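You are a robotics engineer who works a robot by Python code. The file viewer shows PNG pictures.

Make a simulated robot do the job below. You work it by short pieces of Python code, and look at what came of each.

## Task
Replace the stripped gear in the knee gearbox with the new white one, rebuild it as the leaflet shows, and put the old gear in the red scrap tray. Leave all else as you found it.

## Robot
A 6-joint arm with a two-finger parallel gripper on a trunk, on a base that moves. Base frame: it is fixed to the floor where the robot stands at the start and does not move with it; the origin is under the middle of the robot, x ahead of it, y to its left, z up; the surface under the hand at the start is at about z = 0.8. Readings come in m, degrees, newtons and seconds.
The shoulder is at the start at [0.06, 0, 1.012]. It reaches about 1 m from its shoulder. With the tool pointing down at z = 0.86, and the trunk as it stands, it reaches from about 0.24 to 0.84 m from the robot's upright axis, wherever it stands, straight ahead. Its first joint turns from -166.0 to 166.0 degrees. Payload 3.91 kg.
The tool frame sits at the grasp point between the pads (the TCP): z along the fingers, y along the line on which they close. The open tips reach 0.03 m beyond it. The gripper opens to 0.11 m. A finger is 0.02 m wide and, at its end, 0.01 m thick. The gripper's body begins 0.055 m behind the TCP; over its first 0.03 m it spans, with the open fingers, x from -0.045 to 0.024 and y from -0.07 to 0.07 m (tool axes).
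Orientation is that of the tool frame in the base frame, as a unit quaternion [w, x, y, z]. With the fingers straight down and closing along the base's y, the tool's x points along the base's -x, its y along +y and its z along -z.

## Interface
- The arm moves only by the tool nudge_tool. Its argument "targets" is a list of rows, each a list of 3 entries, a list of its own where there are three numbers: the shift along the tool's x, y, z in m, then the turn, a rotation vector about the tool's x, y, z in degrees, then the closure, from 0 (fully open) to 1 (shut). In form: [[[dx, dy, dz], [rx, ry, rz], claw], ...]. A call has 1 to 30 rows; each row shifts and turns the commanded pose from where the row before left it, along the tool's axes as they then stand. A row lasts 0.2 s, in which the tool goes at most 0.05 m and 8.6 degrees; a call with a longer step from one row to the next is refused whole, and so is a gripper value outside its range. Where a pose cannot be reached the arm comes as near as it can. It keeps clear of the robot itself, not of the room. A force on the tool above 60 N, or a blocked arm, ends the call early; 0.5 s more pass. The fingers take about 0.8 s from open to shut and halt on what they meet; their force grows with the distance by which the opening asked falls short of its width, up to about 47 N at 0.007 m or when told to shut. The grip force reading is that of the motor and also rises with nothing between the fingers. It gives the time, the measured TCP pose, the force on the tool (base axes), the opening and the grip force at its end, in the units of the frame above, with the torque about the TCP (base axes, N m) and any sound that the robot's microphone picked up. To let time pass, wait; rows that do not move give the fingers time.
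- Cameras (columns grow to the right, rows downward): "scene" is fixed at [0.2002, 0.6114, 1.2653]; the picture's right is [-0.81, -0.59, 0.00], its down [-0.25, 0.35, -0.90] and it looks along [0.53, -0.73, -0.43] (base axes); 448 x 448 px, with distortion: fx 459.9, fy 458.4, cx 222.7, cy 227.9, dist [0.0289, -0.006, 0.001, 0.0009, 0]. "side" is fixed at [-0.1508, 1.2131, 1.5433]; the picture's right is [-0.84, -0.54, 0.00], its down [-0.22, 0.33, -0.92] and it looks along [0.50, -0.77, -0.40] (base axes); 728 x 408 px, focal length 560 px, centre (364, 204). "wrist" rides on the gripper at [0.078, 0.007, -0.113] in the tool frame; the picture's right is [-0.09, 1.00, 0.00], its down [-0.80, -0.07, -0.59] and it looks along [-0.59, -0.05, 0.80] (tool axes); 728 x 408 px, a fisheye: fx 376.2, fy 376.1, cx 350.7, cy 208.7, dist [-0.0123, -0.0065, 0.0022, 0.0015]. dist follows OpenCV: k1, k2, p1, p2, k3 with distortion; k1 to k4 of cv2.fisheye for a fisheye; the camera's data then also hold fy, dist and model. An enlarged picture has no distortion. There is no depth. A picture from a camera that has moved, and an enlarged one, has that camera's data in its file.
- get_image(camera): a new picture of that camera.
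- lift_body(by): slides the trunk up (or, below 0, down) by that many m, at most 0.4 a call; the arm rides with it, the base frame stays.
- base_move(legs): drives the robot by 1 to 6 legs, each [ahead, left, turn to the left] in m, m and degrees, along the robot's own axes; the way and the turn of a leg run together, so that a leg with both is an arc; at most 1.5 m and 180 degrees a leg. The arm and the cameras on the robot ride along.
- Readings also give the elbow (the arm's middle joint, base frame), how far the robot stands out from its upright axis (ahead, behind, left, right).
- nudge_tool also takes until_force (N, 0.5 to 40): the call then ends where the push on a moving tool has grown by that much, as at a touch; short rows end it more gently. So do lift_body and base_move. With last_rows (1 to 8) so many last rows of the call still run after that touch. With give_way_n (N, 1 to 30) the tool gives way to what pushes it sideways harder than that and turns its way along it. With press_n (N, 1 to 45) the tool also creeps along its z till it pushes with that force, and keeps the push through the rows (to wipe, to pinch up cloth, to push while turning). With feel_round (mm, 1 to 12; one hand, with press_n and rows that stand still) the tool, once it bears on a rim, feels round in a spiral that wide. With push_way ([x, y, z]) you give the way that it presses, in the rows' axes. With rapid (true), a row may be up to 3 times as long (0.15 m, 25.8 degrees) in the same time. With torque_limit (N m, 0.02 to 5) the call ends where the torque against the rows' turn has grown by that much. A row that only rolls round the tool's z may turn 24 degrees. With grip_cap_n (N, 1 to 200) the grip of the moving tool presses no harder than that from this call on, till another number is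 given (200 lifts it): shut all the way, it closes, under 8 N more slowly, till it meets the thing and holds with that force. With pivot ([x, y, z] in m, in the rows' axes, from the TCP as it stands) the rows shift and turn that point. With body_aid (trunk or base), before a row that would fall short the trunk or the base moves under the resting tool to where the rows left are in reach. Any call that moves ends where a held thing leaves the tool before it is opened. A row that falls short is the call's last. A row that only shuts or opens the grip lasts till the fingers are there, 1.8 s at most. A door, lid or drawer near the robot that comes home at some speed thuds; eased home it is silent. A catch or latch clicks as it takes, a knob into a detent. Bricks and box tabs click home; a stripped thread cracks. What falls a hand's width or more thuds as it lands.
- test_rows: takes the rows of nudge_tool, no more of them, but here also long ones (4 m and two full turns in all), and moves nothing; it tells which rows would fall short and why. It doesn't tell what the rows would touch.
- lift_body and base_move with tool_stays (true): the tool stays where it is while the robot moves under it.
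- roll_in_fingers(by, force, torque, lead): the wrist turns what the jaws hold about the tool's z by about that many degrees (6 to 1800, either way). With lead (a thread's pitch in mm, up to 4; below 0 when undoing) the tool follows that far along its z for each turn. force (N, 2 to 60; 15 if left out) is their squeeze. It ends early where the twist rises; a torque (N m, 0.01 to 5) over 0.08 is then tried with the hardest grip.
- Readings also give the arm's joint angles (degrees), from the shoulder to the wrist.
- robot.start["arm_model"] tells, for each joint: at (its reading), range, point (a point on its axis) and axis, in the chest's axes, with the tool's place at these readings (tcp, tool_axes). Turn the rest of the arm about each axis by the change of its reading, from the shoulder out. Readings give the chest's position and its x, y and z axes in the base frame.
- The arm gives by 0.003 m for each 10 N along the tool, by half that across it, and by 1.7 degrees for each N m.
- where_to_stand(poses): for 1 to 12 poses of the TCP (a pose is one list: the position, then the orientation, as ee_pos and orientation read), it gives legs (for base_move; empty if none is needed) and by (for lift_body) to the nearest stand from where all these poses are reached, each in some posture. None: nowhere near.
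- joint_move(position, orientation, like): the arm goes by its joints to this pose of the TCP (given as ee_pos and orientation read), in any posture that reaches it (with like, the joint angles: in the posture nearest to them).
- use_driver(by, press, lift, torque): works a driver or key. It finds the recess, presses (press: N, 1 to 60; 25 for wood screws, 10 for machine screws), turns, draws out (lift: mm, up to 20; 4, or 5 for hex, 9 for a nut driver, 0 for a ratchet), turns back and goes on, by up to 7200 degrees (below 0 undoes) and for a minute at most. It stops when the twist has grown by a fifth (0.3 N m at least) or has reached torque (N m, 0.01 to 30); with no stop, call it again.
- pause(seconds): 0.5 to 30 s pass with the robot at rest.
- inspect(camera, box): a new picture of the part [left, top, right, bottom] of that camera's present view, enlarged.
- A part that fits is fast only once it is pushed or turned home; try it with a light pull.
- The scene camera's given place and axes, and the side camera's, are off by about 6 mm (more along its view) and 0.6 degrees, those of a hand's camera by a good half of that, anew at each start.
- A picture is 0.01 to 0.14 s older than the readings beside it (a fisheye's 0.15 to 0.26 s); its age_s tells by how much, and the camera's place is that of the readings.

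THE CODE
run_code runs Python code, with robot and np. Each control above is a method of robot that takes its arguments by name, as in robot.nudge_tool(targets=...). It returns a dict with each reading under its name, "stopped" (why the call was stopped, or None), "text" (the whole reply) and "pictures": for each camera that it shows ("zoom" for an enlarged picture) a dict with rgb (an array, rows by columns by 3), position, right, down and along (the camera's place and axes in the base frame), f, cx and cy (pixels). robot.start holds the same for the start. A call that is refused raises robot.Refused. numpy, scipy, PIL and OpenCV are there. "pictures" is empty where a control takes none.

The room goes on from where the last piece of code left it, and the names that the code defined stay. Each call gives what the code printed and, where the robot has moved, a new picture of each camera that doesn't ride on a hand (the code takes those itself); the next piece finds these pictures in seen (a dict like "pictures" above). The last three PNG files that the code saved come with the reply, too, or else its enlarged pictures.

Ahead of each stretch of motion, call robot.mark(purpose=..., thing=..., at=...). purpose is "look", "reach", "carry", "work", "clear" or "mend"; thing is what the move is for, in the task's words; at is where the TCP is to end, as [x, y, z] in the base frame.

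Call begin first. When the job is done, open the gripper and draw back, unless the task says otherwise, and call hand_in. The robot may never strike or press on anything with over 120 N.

Request:
begin()

```text
The code runs in /workdir/runs/start0.
t: 0.0
ee_pos: [0.4242, -0.2621, 1.0152]
orientation: [0.0, 0.0, 1.0, 0.001]
ft_force: [0.0, -0.1, -0.1]
wrist_torque: [0.03, -0.04, 0.01]
width: 0.1101
grip_force: 0.1
joint angles: [27.3, 25.5, 0.0, 90.0, 0.0, 64.5, -27.3]
elbow: [0.1838, -0.0642, 1.4228]
trunk travel left (down, up): [-0.427, 0.113]
robot x, y, heading: [-0.0013, -0.0005, -0.1]
stands out: [0.509, 0.28, 0.28, 0.332]
chest position: [0.0013, -0.0002, 1.0121]
chest axes: [[1.0, 0.0, -0.0007], [0.0, 1.0, 0.0007], [0.0007, -0.0007, 1.0]]
at 0 s; pictures: scene, side
```

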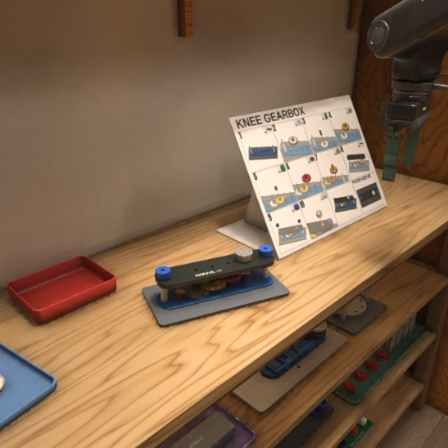

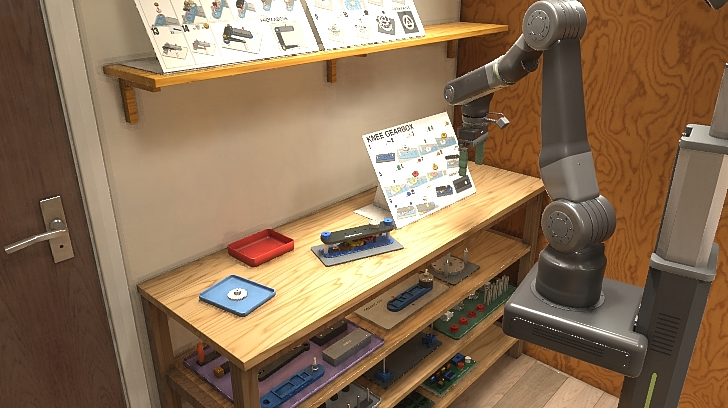

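```python
from PIL import Image
import os
def save(p,name): Image.fromarray(np.asarray(p['rgb']).astype(np.uint8)).save(name)
r=robot.inspect(camera='scene',box=[225,90,395,260]); print(r['text']); save(r['pictures']['zoom'],'leaf.png')
r=robot.inspect(camera='scene',box=[135,205,295,345]); save(r['pictures']['zoom'],'gb.png')
r=robot.get_image(camera='wrist'); save(r['pictures']['wrist'],'w.png')
print({k:v for k,v in r['pictures']['wrist'].items() if k!='rgb'})
print(robot.start.keys()); print(robot.start['arm_model'])
```

```text
2.63 times; it has an f, cx and cy of its own
{'position': array([ 0.3452, -0.2555,  1.1284]), 'right': array([8.800e-02, 9.961e-01, 5.000e-04]), 'down': array([ 0.8022, -0.0711,  0.5928]), 'along': array([ 0.5906, -0.0518, -0.8053]), 'f': 376.2, 'cx': 350.7, 'cy': 208.7, 'fy': 376.1, 'dist': array([-0.0123, -0.0065,  0.0022,  0.0015]), 'model': 'fisheye', 'age_s': 0.228}
dict_keys(['stopped', 'text', 't', 'ee_pos', 'orientation', 'ft_force', 'wrist_torque', 'width', 'grip_force', 'joint angles', 'elbow', 'trunk travel left (down, up)', 'robot x, y, heading', 'stands out', 'chest position', 'chest axes', 'pictures', 'arm_model'])
{'at': [27.3, 25.48, 0.0, 90.0, 0.0, 64.52, -27.3], 'range': [[-164.0, 164.0], [-84.0, 118.0], [0.0, 0.0], [2.0, 152.0], [-164.0, 164.0], [-115.0, 115.0], [-172.0, 172.0]], 'point': [[0.0594, 0.0006, -0.1798], [0.0593, 0.0007, 0.0002], [0.1085, -0.0246, 0.1167], [0.1833, -0.0631, 0.41], [0.2567, -0.101, 0.3154], [0.4233, -0.2603, 0.2103], [0.4233, -0.2604, 0.1403]], 'axis': [[0.0007, -0.0007, -1.0], [0.4586, 0.8886, -0.0003], [0.0, 0.0, 0.0], [0.4586, 0.8886, -0.0003], [0.8025, -0.4143, -0.4293], [0.4586, 0.8886, -0.0004], [0.0008, -0.0008, -1.0]], 'slides': [False, False, False, False, False, False, False], 'tcp':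 [0.4234, -0.2605, 0.0053], 'tool_axes': [[-1.0, 0.0, -0.0008], [0.0, 1.0, -0.0008], [0.0008, -0.0008, -1.0]]}
at 0 s; pictures: leaf.png, gb.png, w.png
```

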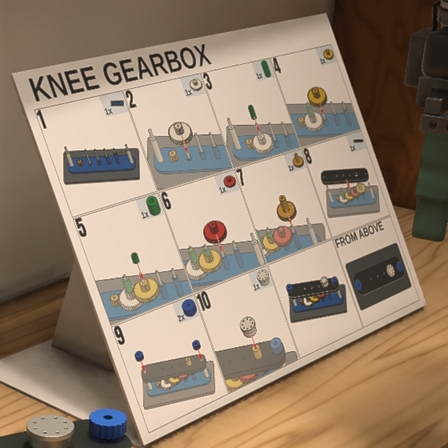

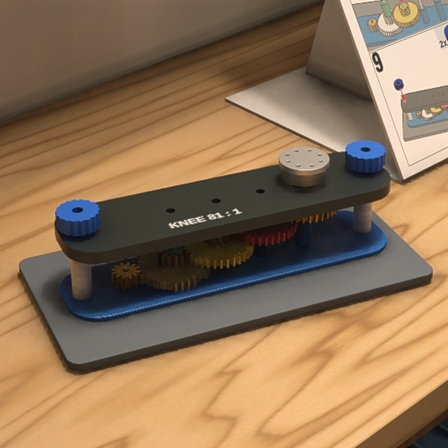

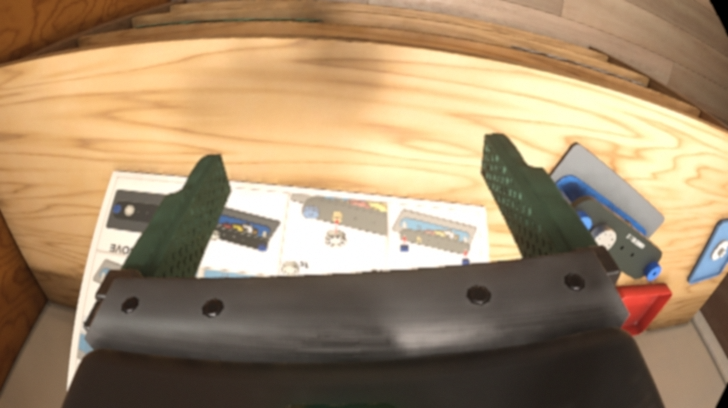

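```python
def zoom(cam,box,name=None):
    r=robot.inspect(camera=cam,box=box); p=r['pictures']['zoom']
    if name: save(p,name)
    return p
a=zoom('scene',[235,115,310,190]);b=zoom('scene',[295,100,370,175]);c=zoom('scene',[250,160,325,235]);d=zoom('scene',[310,140,385,215])
e=zoom('scene',[265,185,340,260]);f=zoom('scene',[320,170,395,245])
print(a['rgb'].shape)
Image.fromarray(np.hstack([a['rgb'],b['rgb']])).resize((1792,896),Image.LANCZOS).save('l1.png')
Image.fromarray(np.hstack([c['rgb'],d['rgb']])).resize((1792,896),Image.LANCZOS).save('l2.png')
Image.fromarray(np.hstack([e['rgb'],f['rgb']])).resize((1792,896),Image.LANCZOS).save('l3.png')
```

```text
(448, 448, 3)
at 0 s; pictures: l1.png, l2.png, l3.png
```

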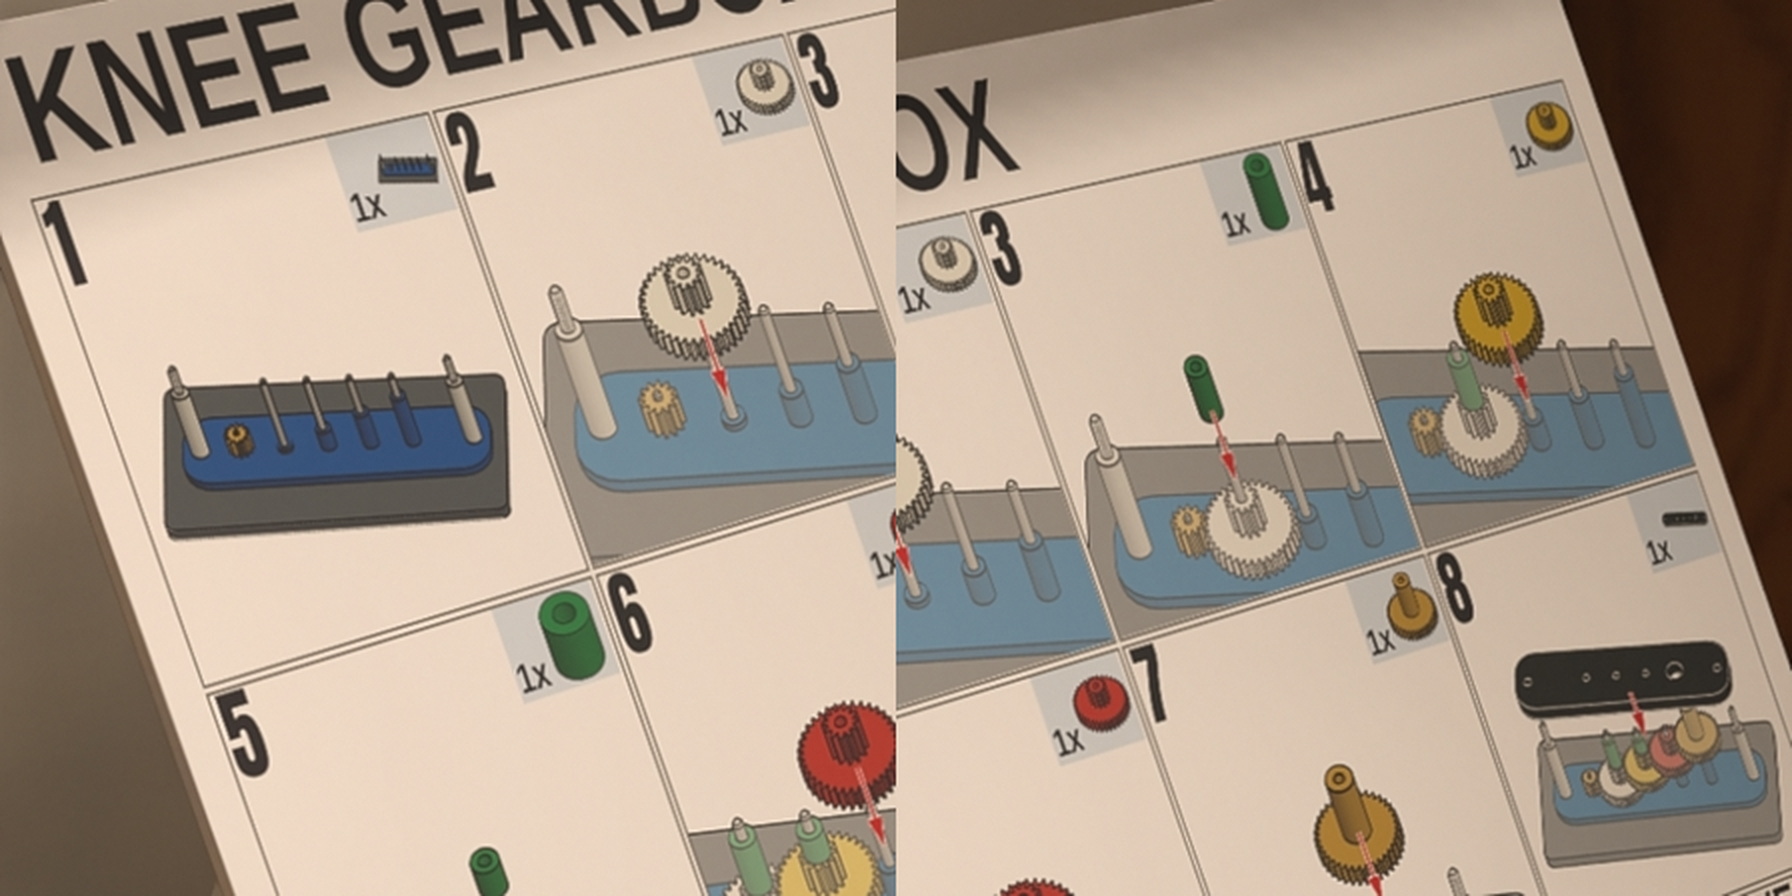

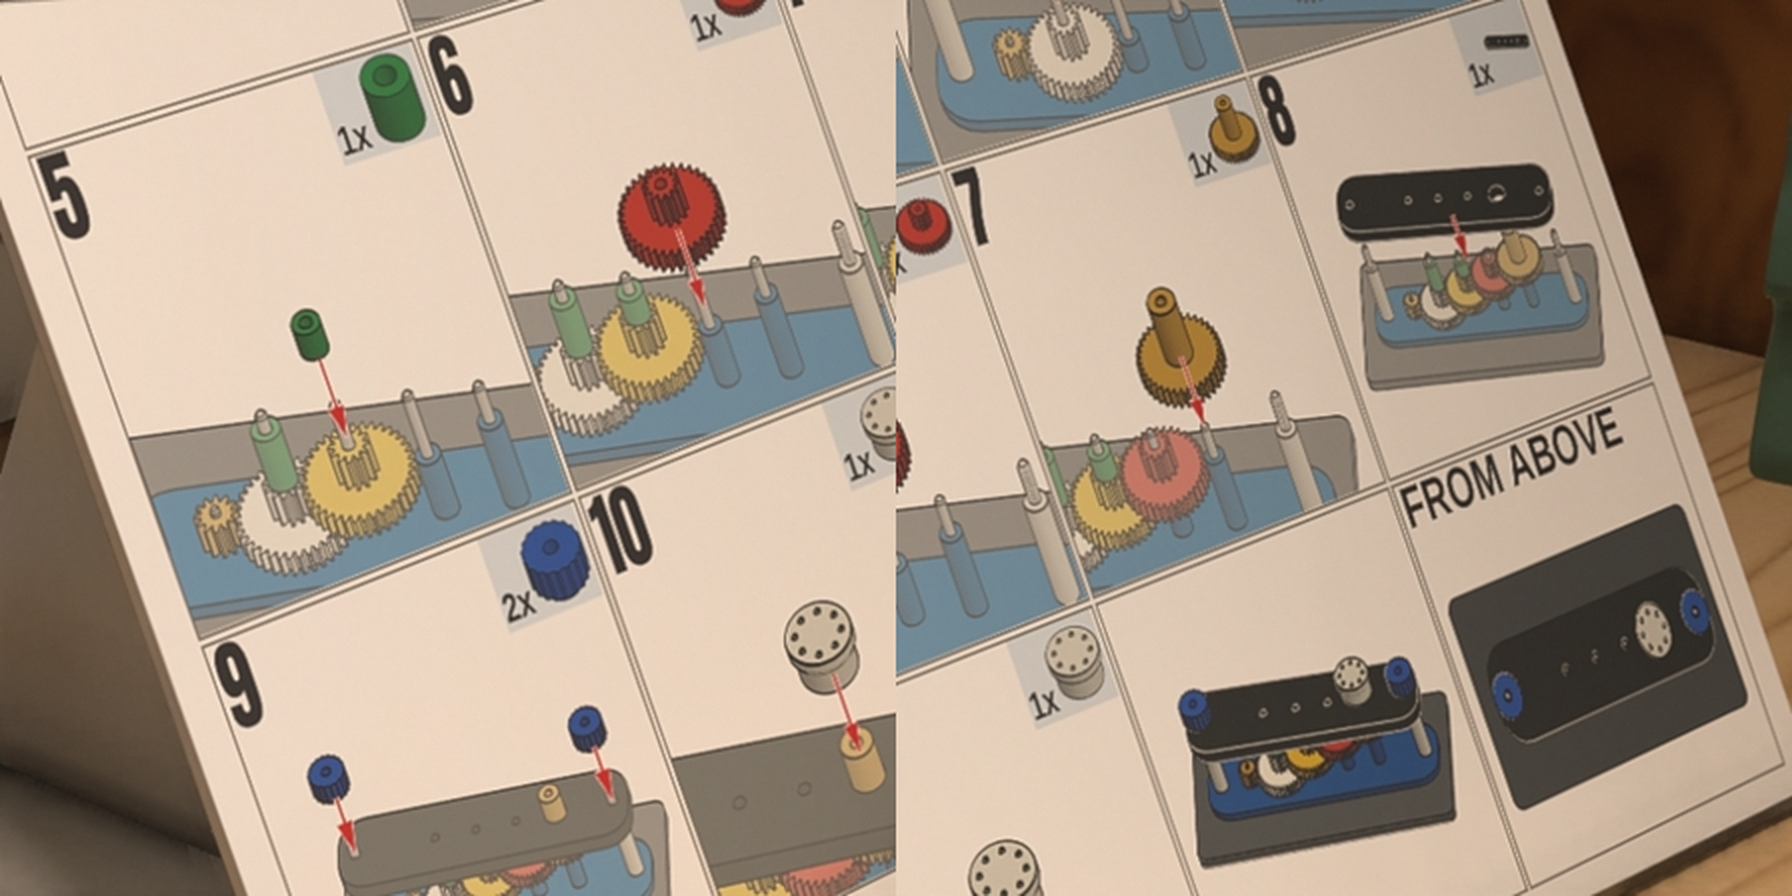

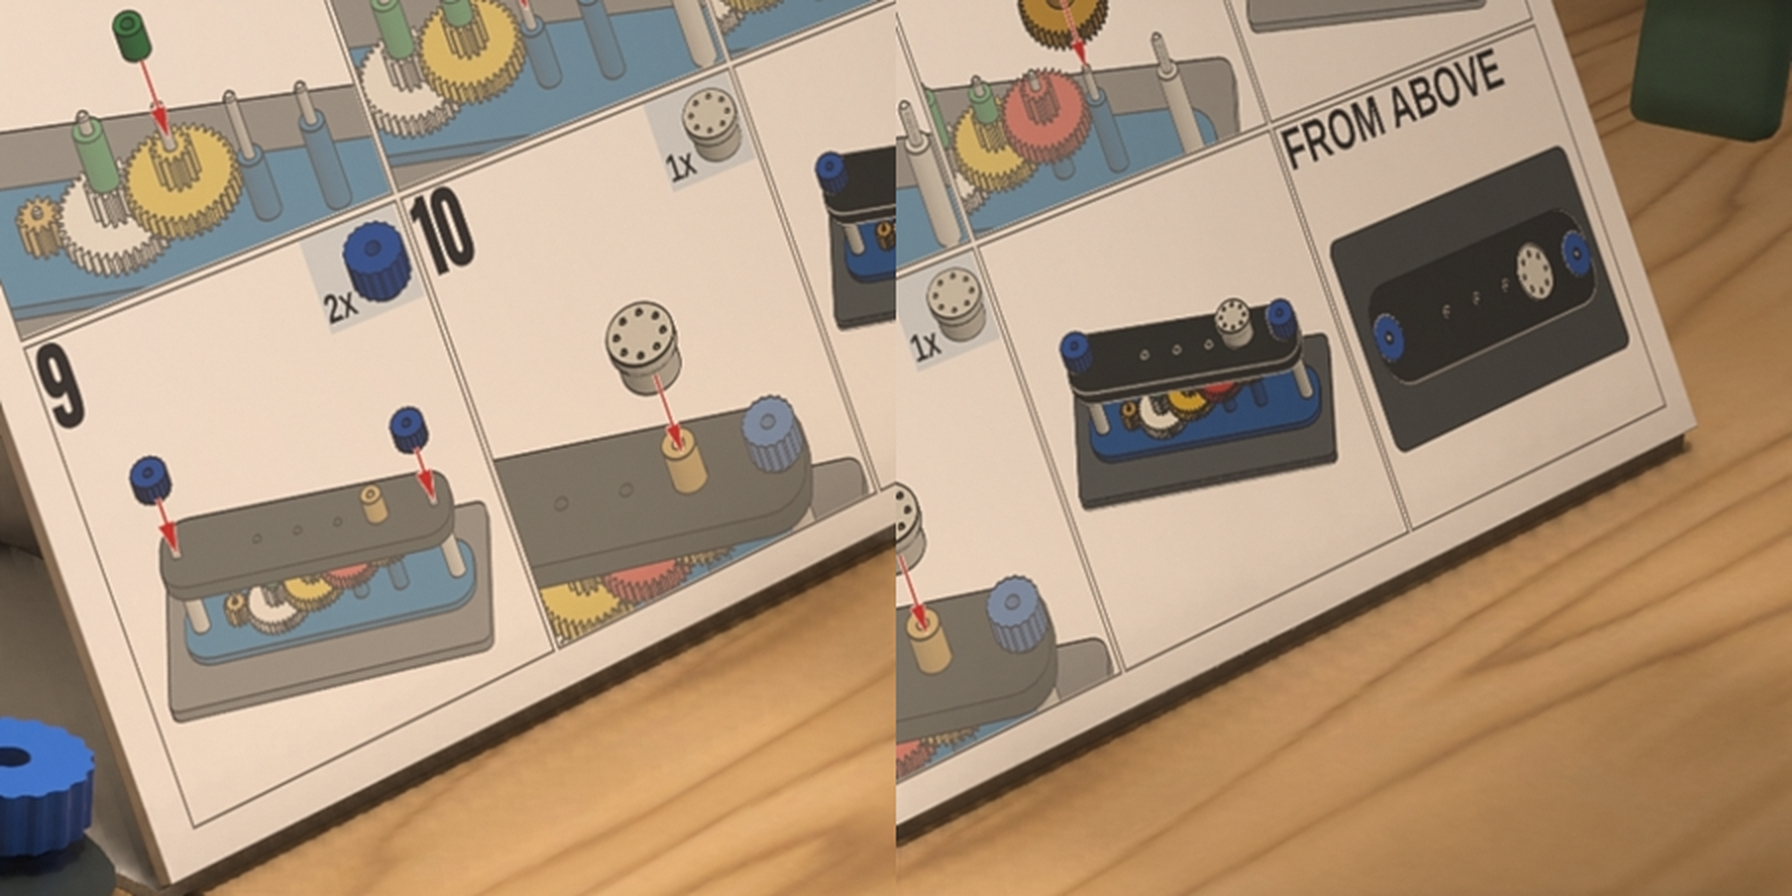

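```python
Z={}
Z['s1']=zoom('scene',[140,240,215,315]);Z['s2']=zoom('scene',[210,230,285,305])
Image.fromarray(np.hstack([Z['s1']['rgb'],Z['s2']['rgb']])).resize((1792,896),Image.LANCZOS).save('l1.png')
Z['d1']=zoom('side',[297,202,418,270])
print(Z['d1']['rgb'].shape)
Image.fromarray(Z['d1']['rgb']).resize((1456,816),Image.LANCZOS).save('l2.png')
Z['d2']=zoom('side',[185,225,355,320])
Image.fromarray(Z['d2']['rgb']).resize((1456,816),Image.LANCZOS).save('l3.png')
for k in Z: print(k,{a:b for a,b in Z[k].items() if a!='rgb'})
```

```text
(408, 728, 3)
s1 {'position': array([0.2002, 0.6114, 1.2653]), 'right': array([-0.808 , -0.5892,  0.    ]), 'down': array([-0.2519,  0.3455, -0.904 ]), 'along': array([ 0.5326, -0.7304, -0.4276]), 'f': 2743.0, 'cx': 493.3, 'cy': -72.3, 'age_s': 0.026}
s2 {'position': array([0.2002, 0.6114, 1.2653]), 'right': array([-0.808 , -0.5892,  0.    ]), 'down': array([-0.2519,  0.3455, -0.904 ]), 'along': array([ 0.5326, -0.7304, -0.4276]), 'f': 2743.0, 'cx': 76.0, 'cy': -12.7, 'age_s': 0.026}
d1 {'position': array([-0.1508,  1.2131,  1.5433]), 'right': array([-0.8394, -0.5435,  0.    ]), 'down': array([-0.2169,  0.3349, -0.9169]), 'along': array([ 0.4984, -0.7697, -0.399 ]), 'f': 3362.9, 'cx': 403.0, 'cy': 12.0, 'age_s': 0.017}
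d2 {'position': array([-0.1508,  1.2131,  1.5433]), 'right': array([-0.8394, -0.5435,  0.    ]), 'down': array([-0.2169,  0.3349, -0.9169]), 'along': array([ 0.4984, -0.7697, -0.399 ]), 'f': 2400.2, 'cx': 766.5, 'cy': -89.3, 'age_s': 0.017}
at 0 s; pictures: l1.png, l2.png, l3.png
```

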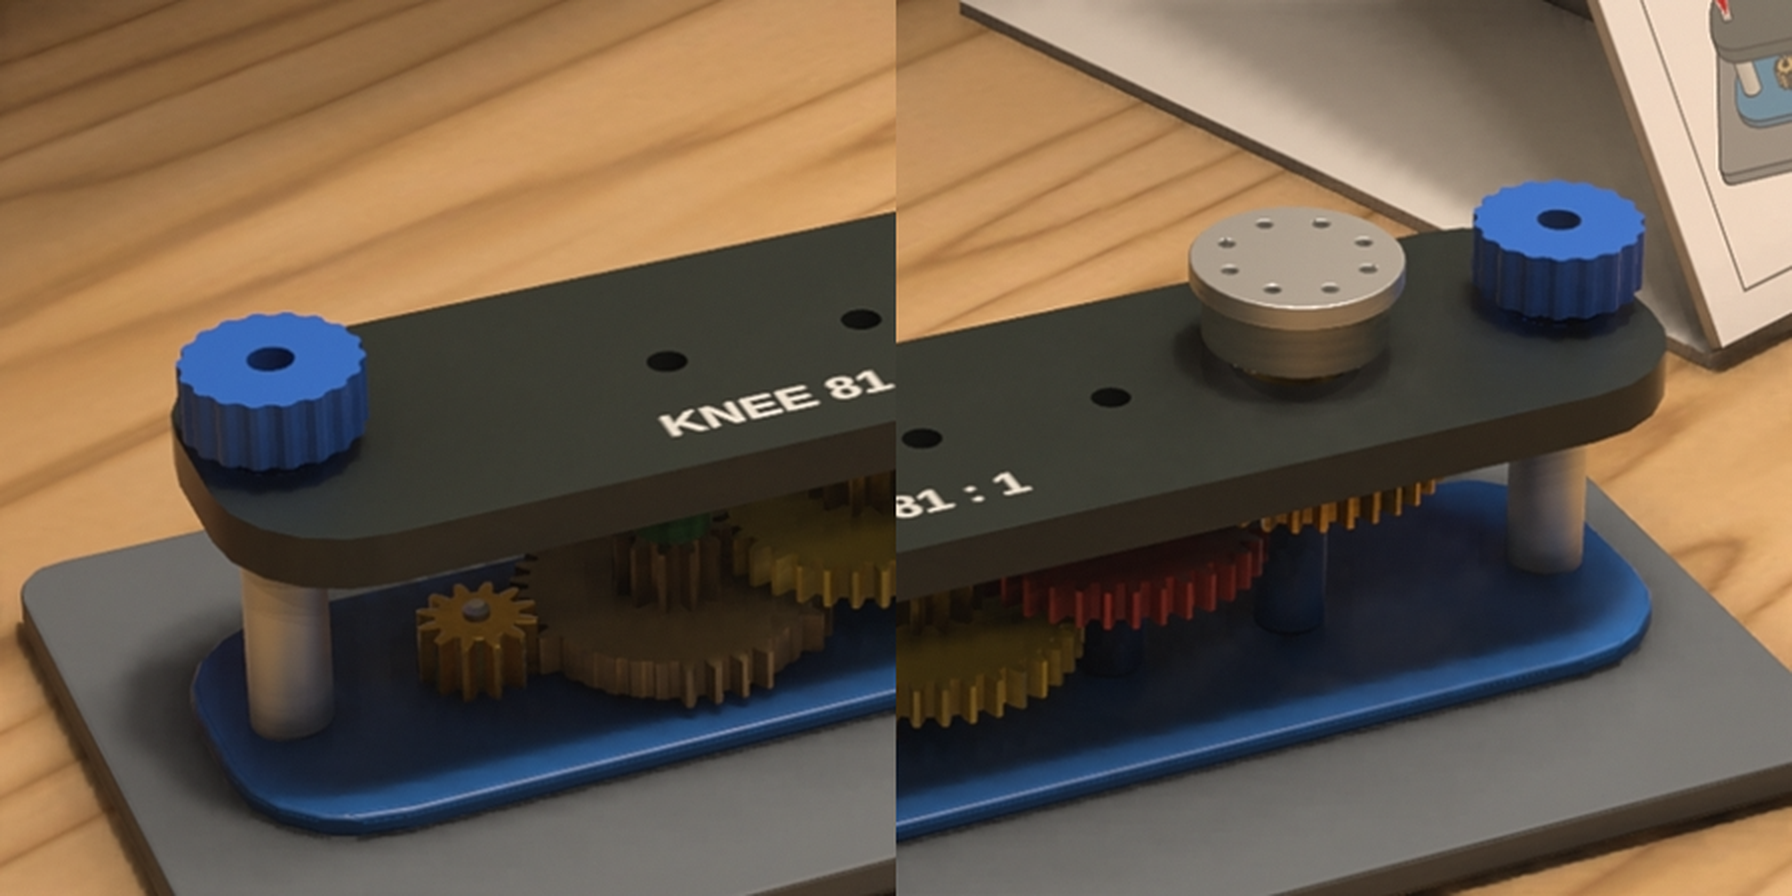

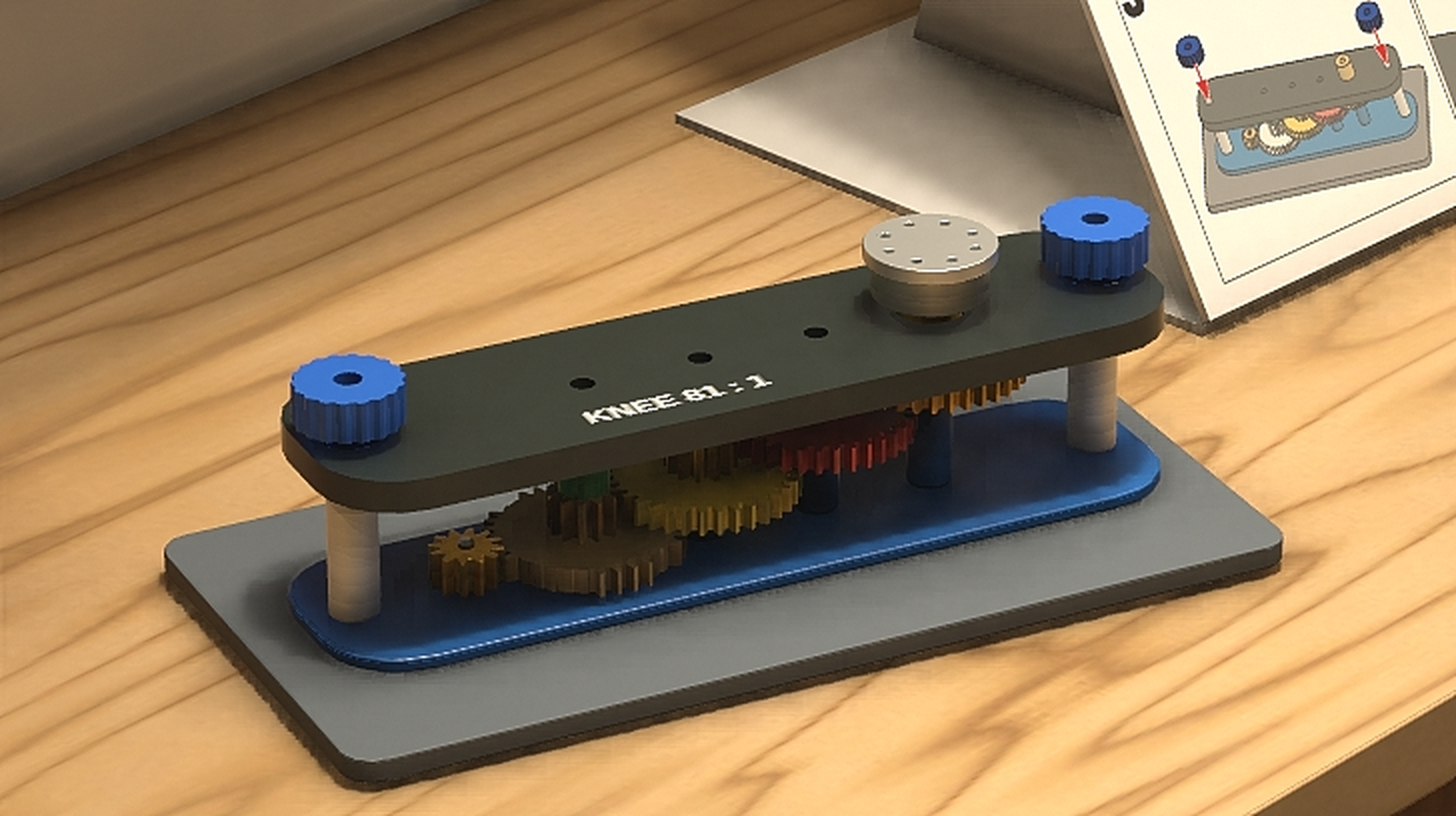

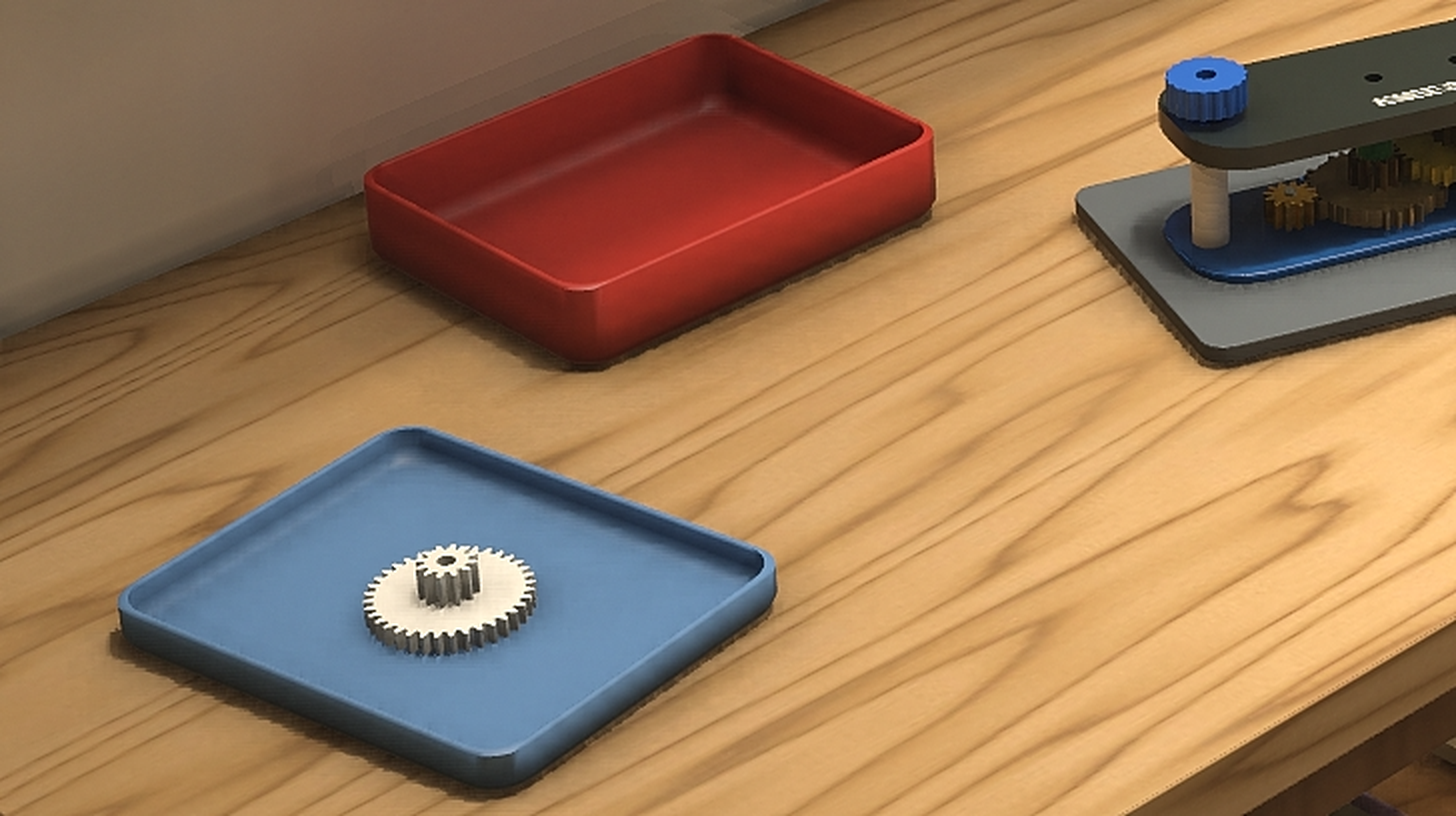

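```python
import cv2
from scipy.spatial.transform import Rotation as Rot
def ray(p,u,v):
    f=p['f'];fy=p.get('fy',f)
    if p.get('model')=='fisheye':
        K=np.array([[f,0,p['cx']],[0,fy,p['cy']],[0,0,1.]])
        x,y=cv2.fisheye.undistortPoints(np.array([[[u,v]]],float),K,np.array(p['dist'],float))[0,0]
    elif p.get('dist') is not None:
        K=np.array([[f,0,p['cx']],[0,fy,p['cy']],[0,0,1.]])
        x,y=cv2.undistortPoints(np.array([[[u,v]]],float),K,np.array(p['dist'],float))[0,0]
    else:
        x=(u-p['cx'])/f;y=(v-p['cy'])/fy
    d=np.array(p['along'])+x*np.array(p['right'])+y*np.array(p['down'])
    return np.array(p['position'],float),d/np.linalg.norm(d)
def onz(p,u,v,z):
    o,d=ray(p,u,v); return o+d*(z-o[2])/d[2]
def tri(obs):
    A=np.zeros((3,3));b=np.zeros(3);rs=[ray(*o) for o in obs]
    for o,d in rs:
        M=np.eye(3)-np.outer(d,d);A+=M;b+=M@o
    x=np.linalg.solve(A,b)
    return x,[np.linalg.norm(np.cross(x-o,d)) for o,d in rs]
def proj(p,X):
    X=np.atleast_2d(X)-np.array(p['position'])
    c=np.stack([X@np.array(p['right']),X@np.array(p['down']),X@np.array(p['along'])],1)
    f=p['f'];fy=p.get('fy',f);K=np.array([[f,0,p['cx']],[0,fy,p['cy']],[0,0,1.]])
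    if p.get('model')=='fisheye':
        return cv2.fisheye.projectPoints(c[None],np.zeros(3),np.zeros(3),K,np.array(p['dist'],float))[0][0]
    if p.get('dist') is not None:
        return cv2.projectPoints(c,np.zeros(3),np.zeros(3),K,np.array(p['dist'],float))[0][:,0]
    return np.stack([f*c[:,0]/c[:,2]+p['cx'],fy*c[:,1]/c[:,2]+p['cy']],1)
np.set_printoptions(precision=4,suppress=True)
print('nutA',tri([(Z['s1'],135,179),(Z['d1'],174,189)]))
print('nutB',tri([(Z['s2'],(1559-896)/2,109.5),(Z['d1'],547.5,109)]))
print('hub',tri([(Z['s2'],(1297-896)/2,128),(Z['d1'],465,121)]))
for n,(u,v) in dict(c1=(165,565),c2=(360,790),c3=(1283,560)).items(): print(n,onz(Z['d1'],u/2,v/2,0.8))
for n,(u,v) in dict(gear=(450,615),r1=(590,368),r2=(935,210),r3=(372,255),b1=(500,790),b2=(120,630),b3=(775,600)).items(): print(n,onz(Z['d2'],u/2,v/2,0.8))
Z['w0']=zoom('wrist',[530,130,728,300],'w.png')
print({a:b for a,b in Z['w0'].items() if a!='rgb'},Z['w0']['rgb'].shape)
S0=robot.start['pictures']
for n,(u,v) in dict(e1=(248,368),e2=(545,183),w1=(140,287),w2=(462,160),lf1=(397,228),lf2=(477,192),lb=(355,212)).items(): print(n,onz(S0['side'],u,v,0.8))
```

```text
nutA (array([0.6767, 0.1279, 0.8665]), [np.float64(0.002597239426342652), np.float64(0.002597239426342739)])
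nutB (array([ 0.6347, -0.1372,  0.8101]), [np.float64(0.0005787924055573976), np.float64(0.0005787924055572854)])
hub (array([ 0.6473, -0.0746,  0.8254]), [np.float64(0.0009572428946482986), np.float64(0.0009572428946484515)])
c1 [0.7312 0.1267 0.8   ]
c2 [0.6308 0.1862 0.8   ]
c3 [ 0.513  -0.0175  0.8   ]
gear [0.7293 0.4143 0.8   ]
r1 [0.7921 0.2906 0.8   ]
r2 [0.7687 0.1531 0.8   ]
r3 [0.901  0.2751 0.8   ]
b1 [0.6577 0.4683 0.8   ]
b2 [0.8013 0.47   0.8   ]
b3 [0.6577 0.3587 0.8   ]
{'position': array([ 0.3452, -0.2555,  1.1284]), 'right': array([0.088 , 0.9961, 0.0005]), 'down': array([ 0.8022, -0.0711,  0.5928]), 'along': array([ 0.5906, -0.0518, -0.8053]), 'f': 621.2, 'cx': -322.1, 'cy': 345.1, 'age_s': 0.228} (728, 728, 3)
e1 [0.5272 0.5902 0.8   ]
e2 [ 0.3292 -0.7392  0.8   ]
w1 [0.9636 0.5141 0.8   ]
w2 [ 0.6871 -0.8121  0.8   ]
lf1 [ 0.5949 -0.1223  0.8   ]
lf2 [ 0.5032 -0.5237  0.8   ]
lb [ 0.7669 -0.1509  0.8   ]
at 0 s; pictures: w.png
```

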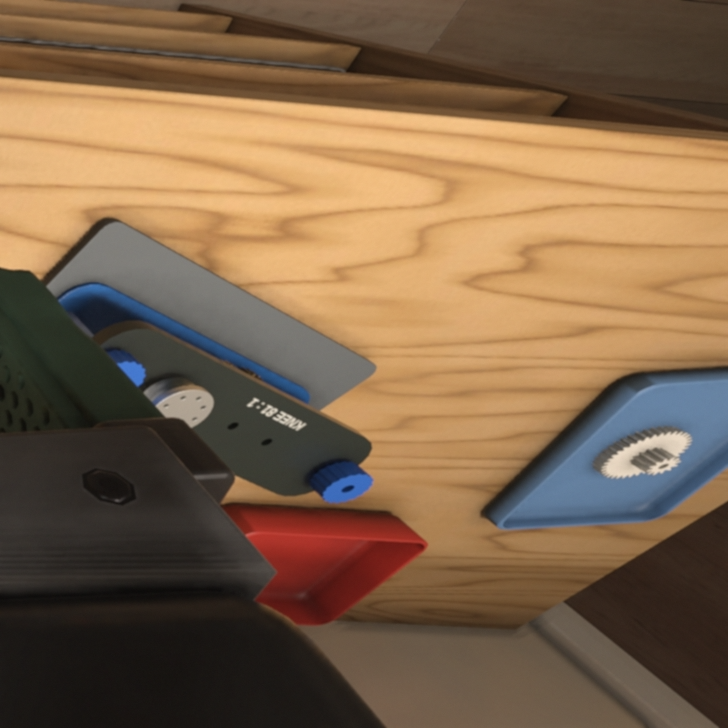

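```python
print('nutA',tri([(Z['s1'],135,179),(Z['d1'],174,189),(Z['w0'],348,488)]))
print('nutA',tri([(Z['s1'],135,179),(Z['w0'],348,488)]))
print('hub',tri([(Z['s2'],(1297-896)/2,128),(Z['d1'],465,121),(Z['w0'],187,408)]))
print('hub',tri([(Z['s2'],(1297-896)/2,128),(Z['w0'],187,408)]))
print('h1',tri([(Z['s1'],667/2,361/2),(Z['d1'],582/2,383/2),(Z['w0'],267,442)]))
print('h2',tri([(Z['s1'],861/2,319/2),(Z['d1'],700/2,357/2),(Z['w0'],233,426)]))
print('wg',tri([(Z['d2'],447/2,560/2),(Z['w0'],664,465)]))
print('c3',tri([(Z['d1'],1283/2,535/2),(Z['w0'],110,219)]))
print('c2',tri([(Z['d1'],360/2,763/2),(Z['w0'],376,368)]))
for n,(u,v) in dict(e1=(0,75),e2=(728,140),w1=(330,627),w2=(520,628)).items(): print(n,onz(Z['w0'],u,v,0.8))
```

```text
nutA (array([0.6761, 0.13  , 0.8695]), [np.float64(0.0007212049413683833), np.float64(0.0044923223951223905), np.float64(0.003774331977106302)])
nutA (array([0.6774, 0.1299, 0.8713]), [np.float64(0.001528279561512819), np.float64(0.0015282795615126387)])
hub (array([0.5984, 0.0032, 0.8726]), [np.float64(0.0024171821411903245), np.float64(0.003616898788857002), np.float64(0.0016510851309209501)])
hub (array([0.5982, 0.0022, 0.8749]), [np.float64(0.00012129367342299301), np.float64(0.00012129367342279994)])
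h1 (array([0.6465, 0.0794, 0.855 ]), [np.float64(0.0009235775068775685), np.float64(0.004164890556067029), np.float64(0.0036525232917310503)])
h2 (array([0.6311, 0.0532, 0.8548]), [np.float64(0.0011780741804946642), np.float64(0.004022956911644262), np.float64(0.0034415706227131425)])
wg (array([0.7326, 0.4128, 0.8207]), [np.float64(0.004504612170029971), np.float64(0.004504612170029844)])
c3 (array([ 0.5173, -0.0246,  0.8024]), [np.float64(0.0002114139088611586), np.float64(0.0002114139088608285)])
c2 (array([0.6373, 0.1807, 0.8052]), [np.float64(0.0034616562171944166), np.float64(0.00346165621719437)])
e1 [ 0.434  -0.1024  0.8   ]
e2 [0.501  0.2881 0.8   ]
w1 [0.987  0.3339 0.8   ]
w2 [1.0056 0.5222 0.8   ]
at 0 s; pictures: none, as the robot has not moved
```

```python
LAST={'r':robot.start}
def Rq(q): return Rot.from_quat([q[1],q[2],q[3],q[0]])
def Ryaw(yaw): return Rot.from_euler('z',yaw,degrees=True)*Rq([0,0,1,0])
def qof(R):
    x,y,z,w=R.as_quat(); return [w,x,y,z]
def pose(): 
    r=LAST['r']; return np.array(r['ee_pos'],float),Rq(r['orientation'])
def yawtilt(R):
    m=R.as_matrix(); return np.degrees(np.arctan2(-m[0,1],m[1,1])),np.degrees(m[:2,2])
def rep(r,full=False):
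    LAST['r']=r
    y,t=yawtilt(Rq(r['orientation']))
    print('t %.1f'%r['t'],'pos',np.array(r['ee_pos']),'yaw %.2f'%y,'tilt',t.round(2),'F',r['ft_force'],'T',r['wrist_torque'],'w',r['width'],'g',r['grip_force'],'stop',r['stopped'])
    known=('t:','ee_pos','orientation','ft_force','wrist_torque','width','grip_force','joint angles','elbow','trunk travel','robot x','stands out','chest')
    for l in r['text'].split('\n'):
        if full or not l.startswith(known): print('   ',l)
    return r
print(robot.where_to_stand(poses=[[0.835,0.214,0.86]+qof(Ryaw(58)),[0.835,0.214,0.93]+qof(Ryaw(58)),[0.733,0.413,0.84]+qof(Ryaw(58)),[0.575,-0.035,0.89]+qof(Ryaw(58))])['text'])
robot.mark(purpose='reach',thing='knee gearbox',at=[0.494,-0.112,1.015])
r=rep(robot.base_move(legs=[[0.07,0.15,0]]),True)
P1=robot.get_image(camera='wrist')['pictures']['wrist']; save(P1,'w.png')
```

```text
legs: [[0.15, 0.15, 0.0]]
by: 0.0
t 1.7 pos [ 0.4927 -0.1116  1.0162] yaw 0.23 tilt [-0.11 -0.  ] F [0.0, 0.6, 0.1] T [0.0, 0.0, 0.0] w 0.1101 g 0.1 stop None
    t: 1.7
    ee_pos: [0.4927, -0.1116, 1.0162]
    orientation: [-0.001, -0.002, 1.0, 0.0]
    ft_force: [0.0, 0.6, 0.1]
    wrist_torque: [0.0, 0.0, 0.0]
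    width: 0.1101
    grip_force: 0.1
    joint angles: [27.3, 25.5, 0.0, 89.9, 0.0, 64.7, -27.3]
    elbow: [0.2514, 0.0839, 1.4213]
    trunk travel left (down, up): [-0.427, 0.113]
    robot x, y, heading: [0.0679, 0.1493, 0.3]
    stands out: [0.509, 0.28, 0.28, 0.332]
    chest position: [0.0686, 0.1489, 1.0104]
    chest axes: [[1.0, 0.0026, -0.0008], [-0.0026, 1.0, 0.0006], [0.0008, -0.0006, 1.0]]
at 2 s; pictures: scene, side, w.png
```

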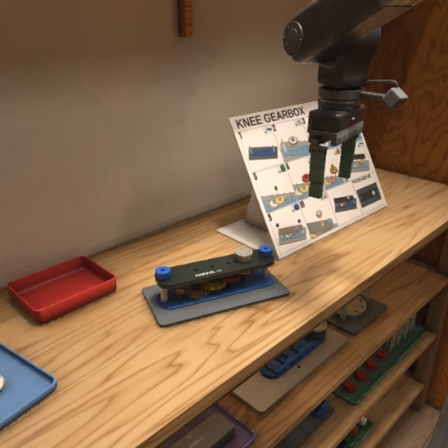

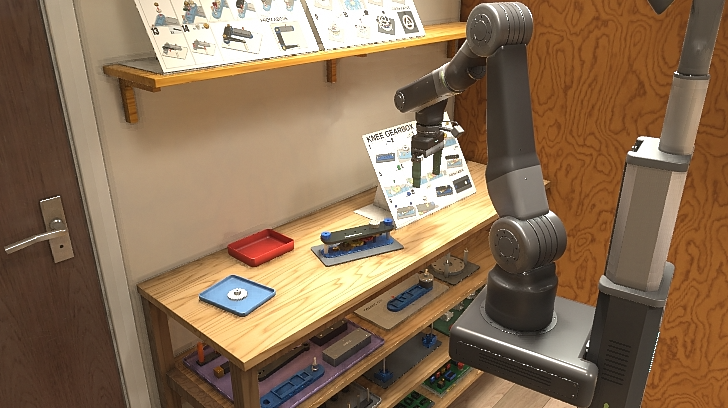

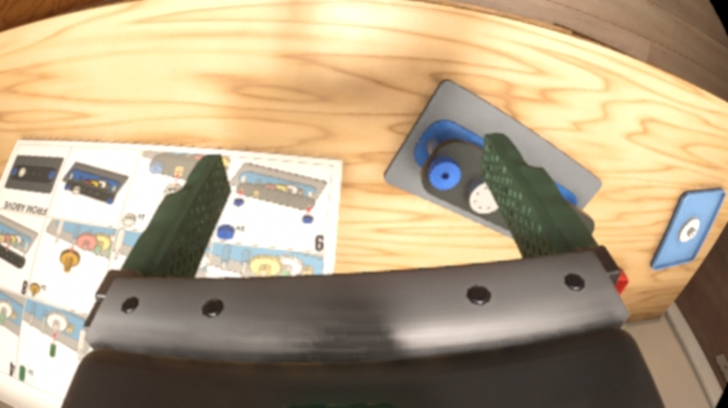

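```python
def rows_to(p0,R0,p1,R1,claw,n=1):
    rows=[];dR=(R0.inv()*R1).as_rotvec();Rc=R0
    for i in range(n):
        rows.append([list(Rc.inv().apply((p1-p0)/n)),list(np.degrees(dR/n)),claw]);Rc=Rc*Rot.from_rotvec(dR/n)
    return rows
p0,R0=pose()
for T in ([0.835,0.214,0.84],[0.825,0.214,0.92],[0.733,0.413,0.835],[0.733,0.413,0.92]):
    print(T,robot.test_rows(targets=rows_to(p0,R0,np.array(T),Ryaw(58.3),0))['text'])
Z['w1']=zoom('wrist',[375,70,525,220],'w.png'); print({a:b for a,b in Z['w1'].items() if a!='rgb'},Z['w1']['rgb'].shape)
print('leaf corner',tri([(S0['scene'],278,259),(P1,342,160)]))
print('leaf top left',tri([(S0['scene'],229,118),(S0['side'],362,135)]))
print('shelf',tri([(S0['scene'],186,37),(S0['side'],331,82)]))
Z['s0']=zoom('scene',[280,90,400,210],'l1.png')
```

```text
[0.835, 0.214, 0.84] every row is in reach
[0.825, 0.214, 0.92] every row is in reach
[0.733, 0.413, 0.835] every row is in reach
[0.733, 0.413, 0.92] every row is in reach
{'position': array([ 0.4143, -0.105 ,  1.1287]), 'right': array([0.0863, 0.9962, 0.001 ]), 'down': array([ 0.8022, -0.0701,  0.5928]), 'along': array([ 0.5907, -0.0503, -0.8053]), 'f': 1565.3, 'cx': -101.5, 'cy': 668.4, 'age_s': 0.227} (728, 728, 3)
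leaf corner (array([ 0.5968, -0.1288,  0.7995]), [np.float64(0.001688867342379672), np.float64(0.0016888673423796111)])
leaf top left (array([ 0.692 , -0.0804,  1.0867]), [np.float64(0.0014290427474120517), np.float64(0.0014290427474121332)])
shelf (array([ 0.823 , -0.1183,  1.2175]), [np.float64(0.0031513225796940014), np.float64(0.0031513225796942234)])
at 2 s; pictures: scene, side, w.png, l1.png
```

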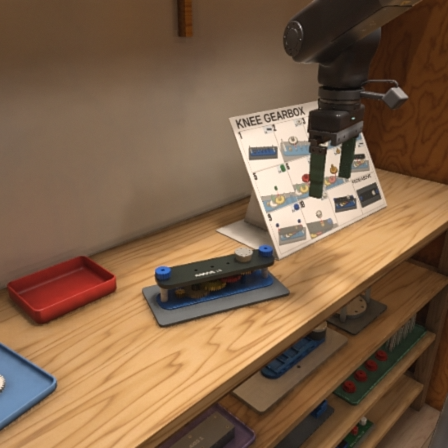

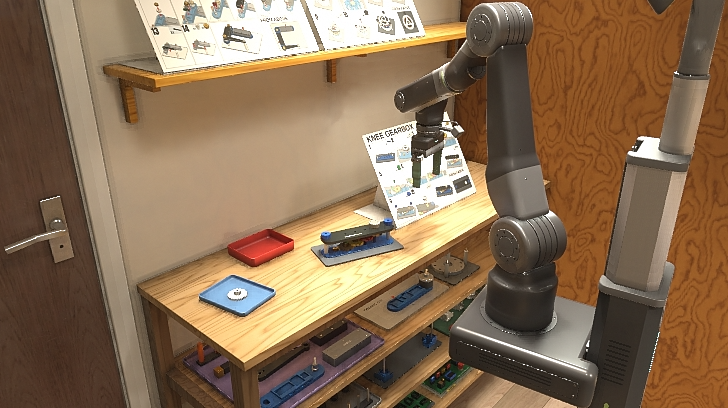

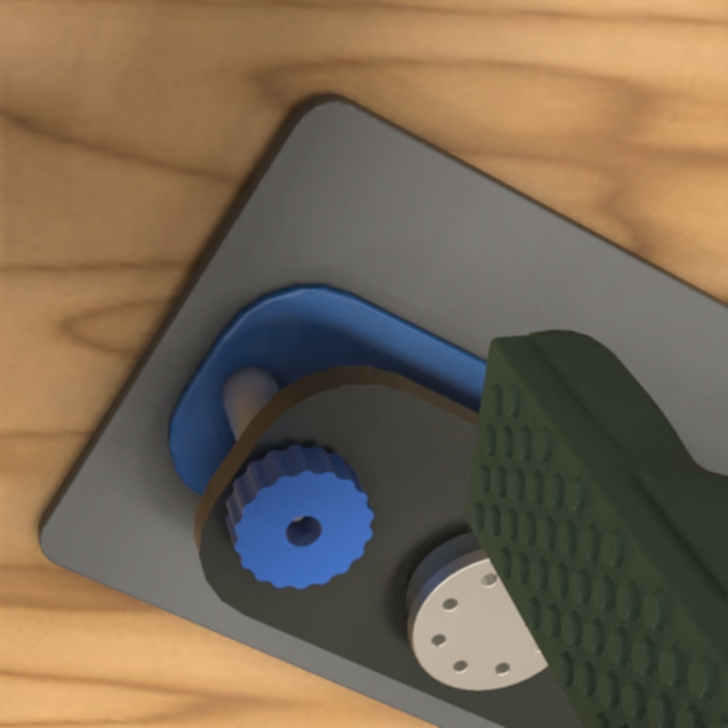

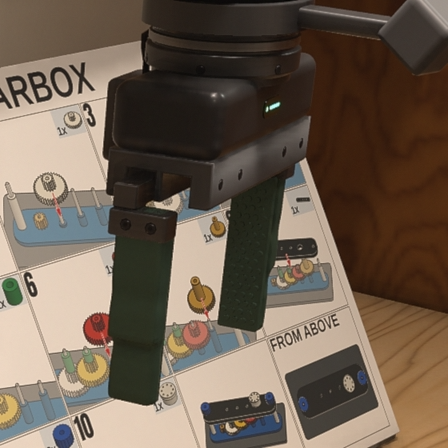

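```python
CL={'c':0.0}
def claw_for(w): return float(np.clip(1-w/0.11,0,1))
def plan(wps,yaw=None,claw=None,v=0.035,rr=0.025,Rt=None,nmin=2,cw=(0,1),yw=(0,1),start=None):
    p0,R0=pose() if start is None else start
    pts=[p0]+[np.array(w,float) for w in wps]
    # rounded corners
    D=[pts[0]]
    for i in range(1,len(pts)-1):
        a,b,c=pts[i-1],pts[i],pts[i+1]
        la,lc=np.linalg.norm(b-a),np.linalg.norm(c-b)
        r_=rr[i-1] if hasattr(rr,'__len__') else rr
        r_=min(r_,la*0.5,lc*0.5)
        s=b+(a-b)/la*r_;e=b+(c-b)/lc*r_
        for t in np.linspace(0,1,12): D.append((1-t)**2*s+2*t*(1-t)*b+t*t*e)
    D.append(pts[-1]);D=np.array(D)
    S=np.r_[0,np.cumsum(np.linalg.norm(np.diff(D,axis=0),axis=1))];L=S[-1]
    R1=Rt if Rt is not None else (R0 if yaw is None else Ryaw(yaw))
    dR=(R0.inv()*R1).as_rotvec();ang=np.degrees(np.linalg.norm(dR))
    n=int(max(nmin,np.ceil(1.35*L/v),np.ceil(1.35*ang/8.0/(yw[1]-yw[0]))));n=min(n,30)
    tt=np.arange(1,n+1)/n
    a=0.25
    def prof(t): 
        vm=1/(1-a)
        return np.where(t<a,vm*t*t/(2*a),np.where(t>1-a,1-vm*(1-t)**2/(2*a),vm*(t-a/2)))
    ss=prof(tt);c0=CL['c'];c1=c0 if claw is None else claw
    rows=[];pc=p0;Rc=R0
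    for s in ss:
        p=np.array([np.interp(s*L,S,D[:,k]) for k in range(3)])
        sy=np.clip((s-yw[0])/(yw[1]-yw[0]),0,1)
        R=R0*Rot.from_rotvec(dR*sy)
        sc=np.clip((s-cw[0])/(cw[1]-cw[0]),0,1)
        rows.append([[float(x) for x in Rc.inv().apply(p-pc)],[float(x) for x in np.degrees((Rc.inv()*R).as_rotvec())],float(c0+(c1-c0)*sc)])
        pc,Rc=p,R
    return rows
def send(rows,**kw):
    r=robot.nudge_tool(targets=rows,**kw);CL['c']=rows[-1][2];return rep(r)
def go(wps,yaw=None,claw=None,kw={},**k):
    if np.ndim(wps)==1: wps=[wps]
    return send(plan(wps,yaw,claw,**k),**kw)
WV=[]
def wz(box,name=None):
    p=zoom('wrist',box,name);p=dict(p);p['ee']=pose();WV.append(p);return p
def wfull(name=None):
    p=dict(robot.get_image(camera='wrist')['pictures']['wrist']);p['ee']=pose()
    if name: save(p,name)
    return p
Z['w1']=dict(Z['w1']);Z['w1']['ee']=pose()
Z['w0']=dict(Z['w0']);Z['w0']['ee']=(np.array(robot.start['ee_pos']),Rq(robot.start['orientation']))
print('nutB',tri([(Z['s2'],(1559-896)/2,109.5),(Z['w1'],304,531)]))
robot.mark(purpose='reach',thing='output hub',at=[0.598,0.002,0.892])
r=go([0.598,0.002,0.955],yaw=58.3,claw=claw_for(0.07))
P2=wfull('w.png')
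```

```text
nutB (array([ 0.5781, -0.0404,  0.8694]), [np.float64(0.00030503955089736197), np.float64(0.000305039550897485)])
t 4.7 pos [0.5991 0.0026 0.9557] yaw 58.41 tilt [-0.31  0.09] F [0.2, 0.8, 0.6] T [0.02, -0.01, 0.0] w 0.0698 g 0.0 stop None
    joints allow a turn about the tool's z of: [240.0, -100.0]
at 5 s; pictures: scene, side, w.png
```

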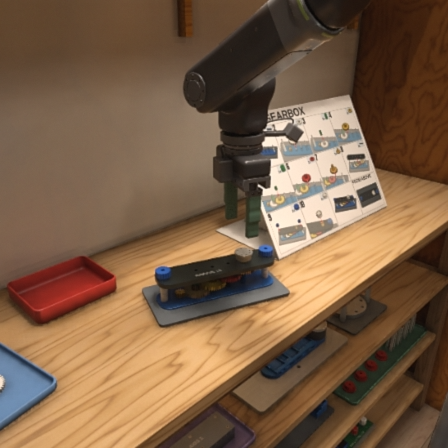

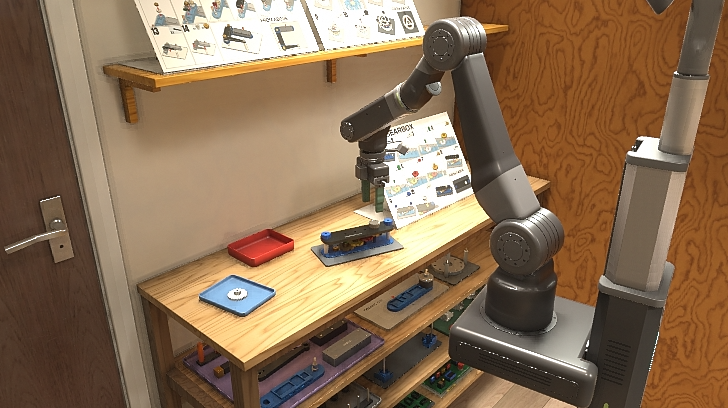

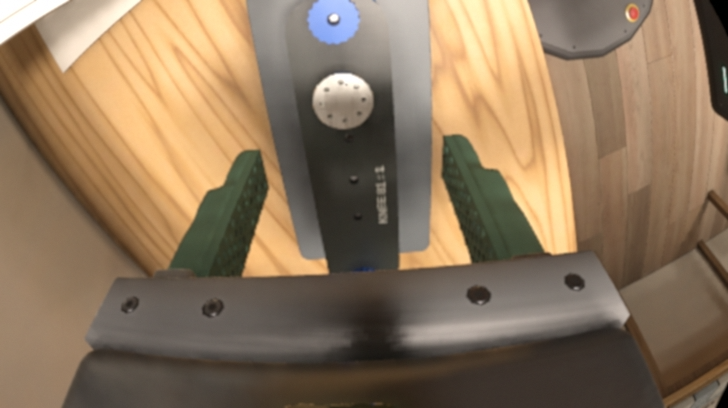

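```python
Z['w2a']=wz([275,0,410,135],'l1.png')
Z['w2b']=wz([280,120,440,280],'l2.png')
Z['w2c']=wz([220,60,500,280],'l3.png')
for k in ['w2a','w2b','w2c']: print({a:b for a,b in Z[k].items() if a not in('rgb','ee')},Z[k]['rgb'].shape)
```

```text
{'position': array([ 0.5519, -0.0624,  1.068 ]), 'right': array([-0.8026,  0.5964,  0.0066]), 'down': array([0.484 , 0.6447, 0.5917]), 'along': array([ 0.3486,  0.4781, -0.8062]), 'f': 1673.0, 'cx': 406.5, 'cy': 1060.5, 'age_s': 0.227} (728, 728, 3)
{'position': array([ 0.5519, -0.0624,  1.068 ]), 'right': array([-0.8026,  0.5964,  0.0066]), 'down': array([0.484 , 0.6447, 0.5917]), 'along': array([ 0.3486,  0.4781, -0.8062]), 'f': 1650.9, 'cx': 320.0, 'cy': 404.8, 'age_s': 0.227} (728, 728, 3)
{'position': array([ 0.5519, -0.0624,  1.068 ]), 'right': array([-0.8026,  0.5964,  0.0066]), 'down': array([0.484 , 0.6447, 0.5917]), 'along': array([ 0.3486,  0.4781, -0.8062]), 'f': 875.1, 'cx': 336.9, 'cy': 469.7, 'age_s': 0.227} (728, 728, 3)
at 5 s; pictures: l1.png, l2.png, l3.png
```

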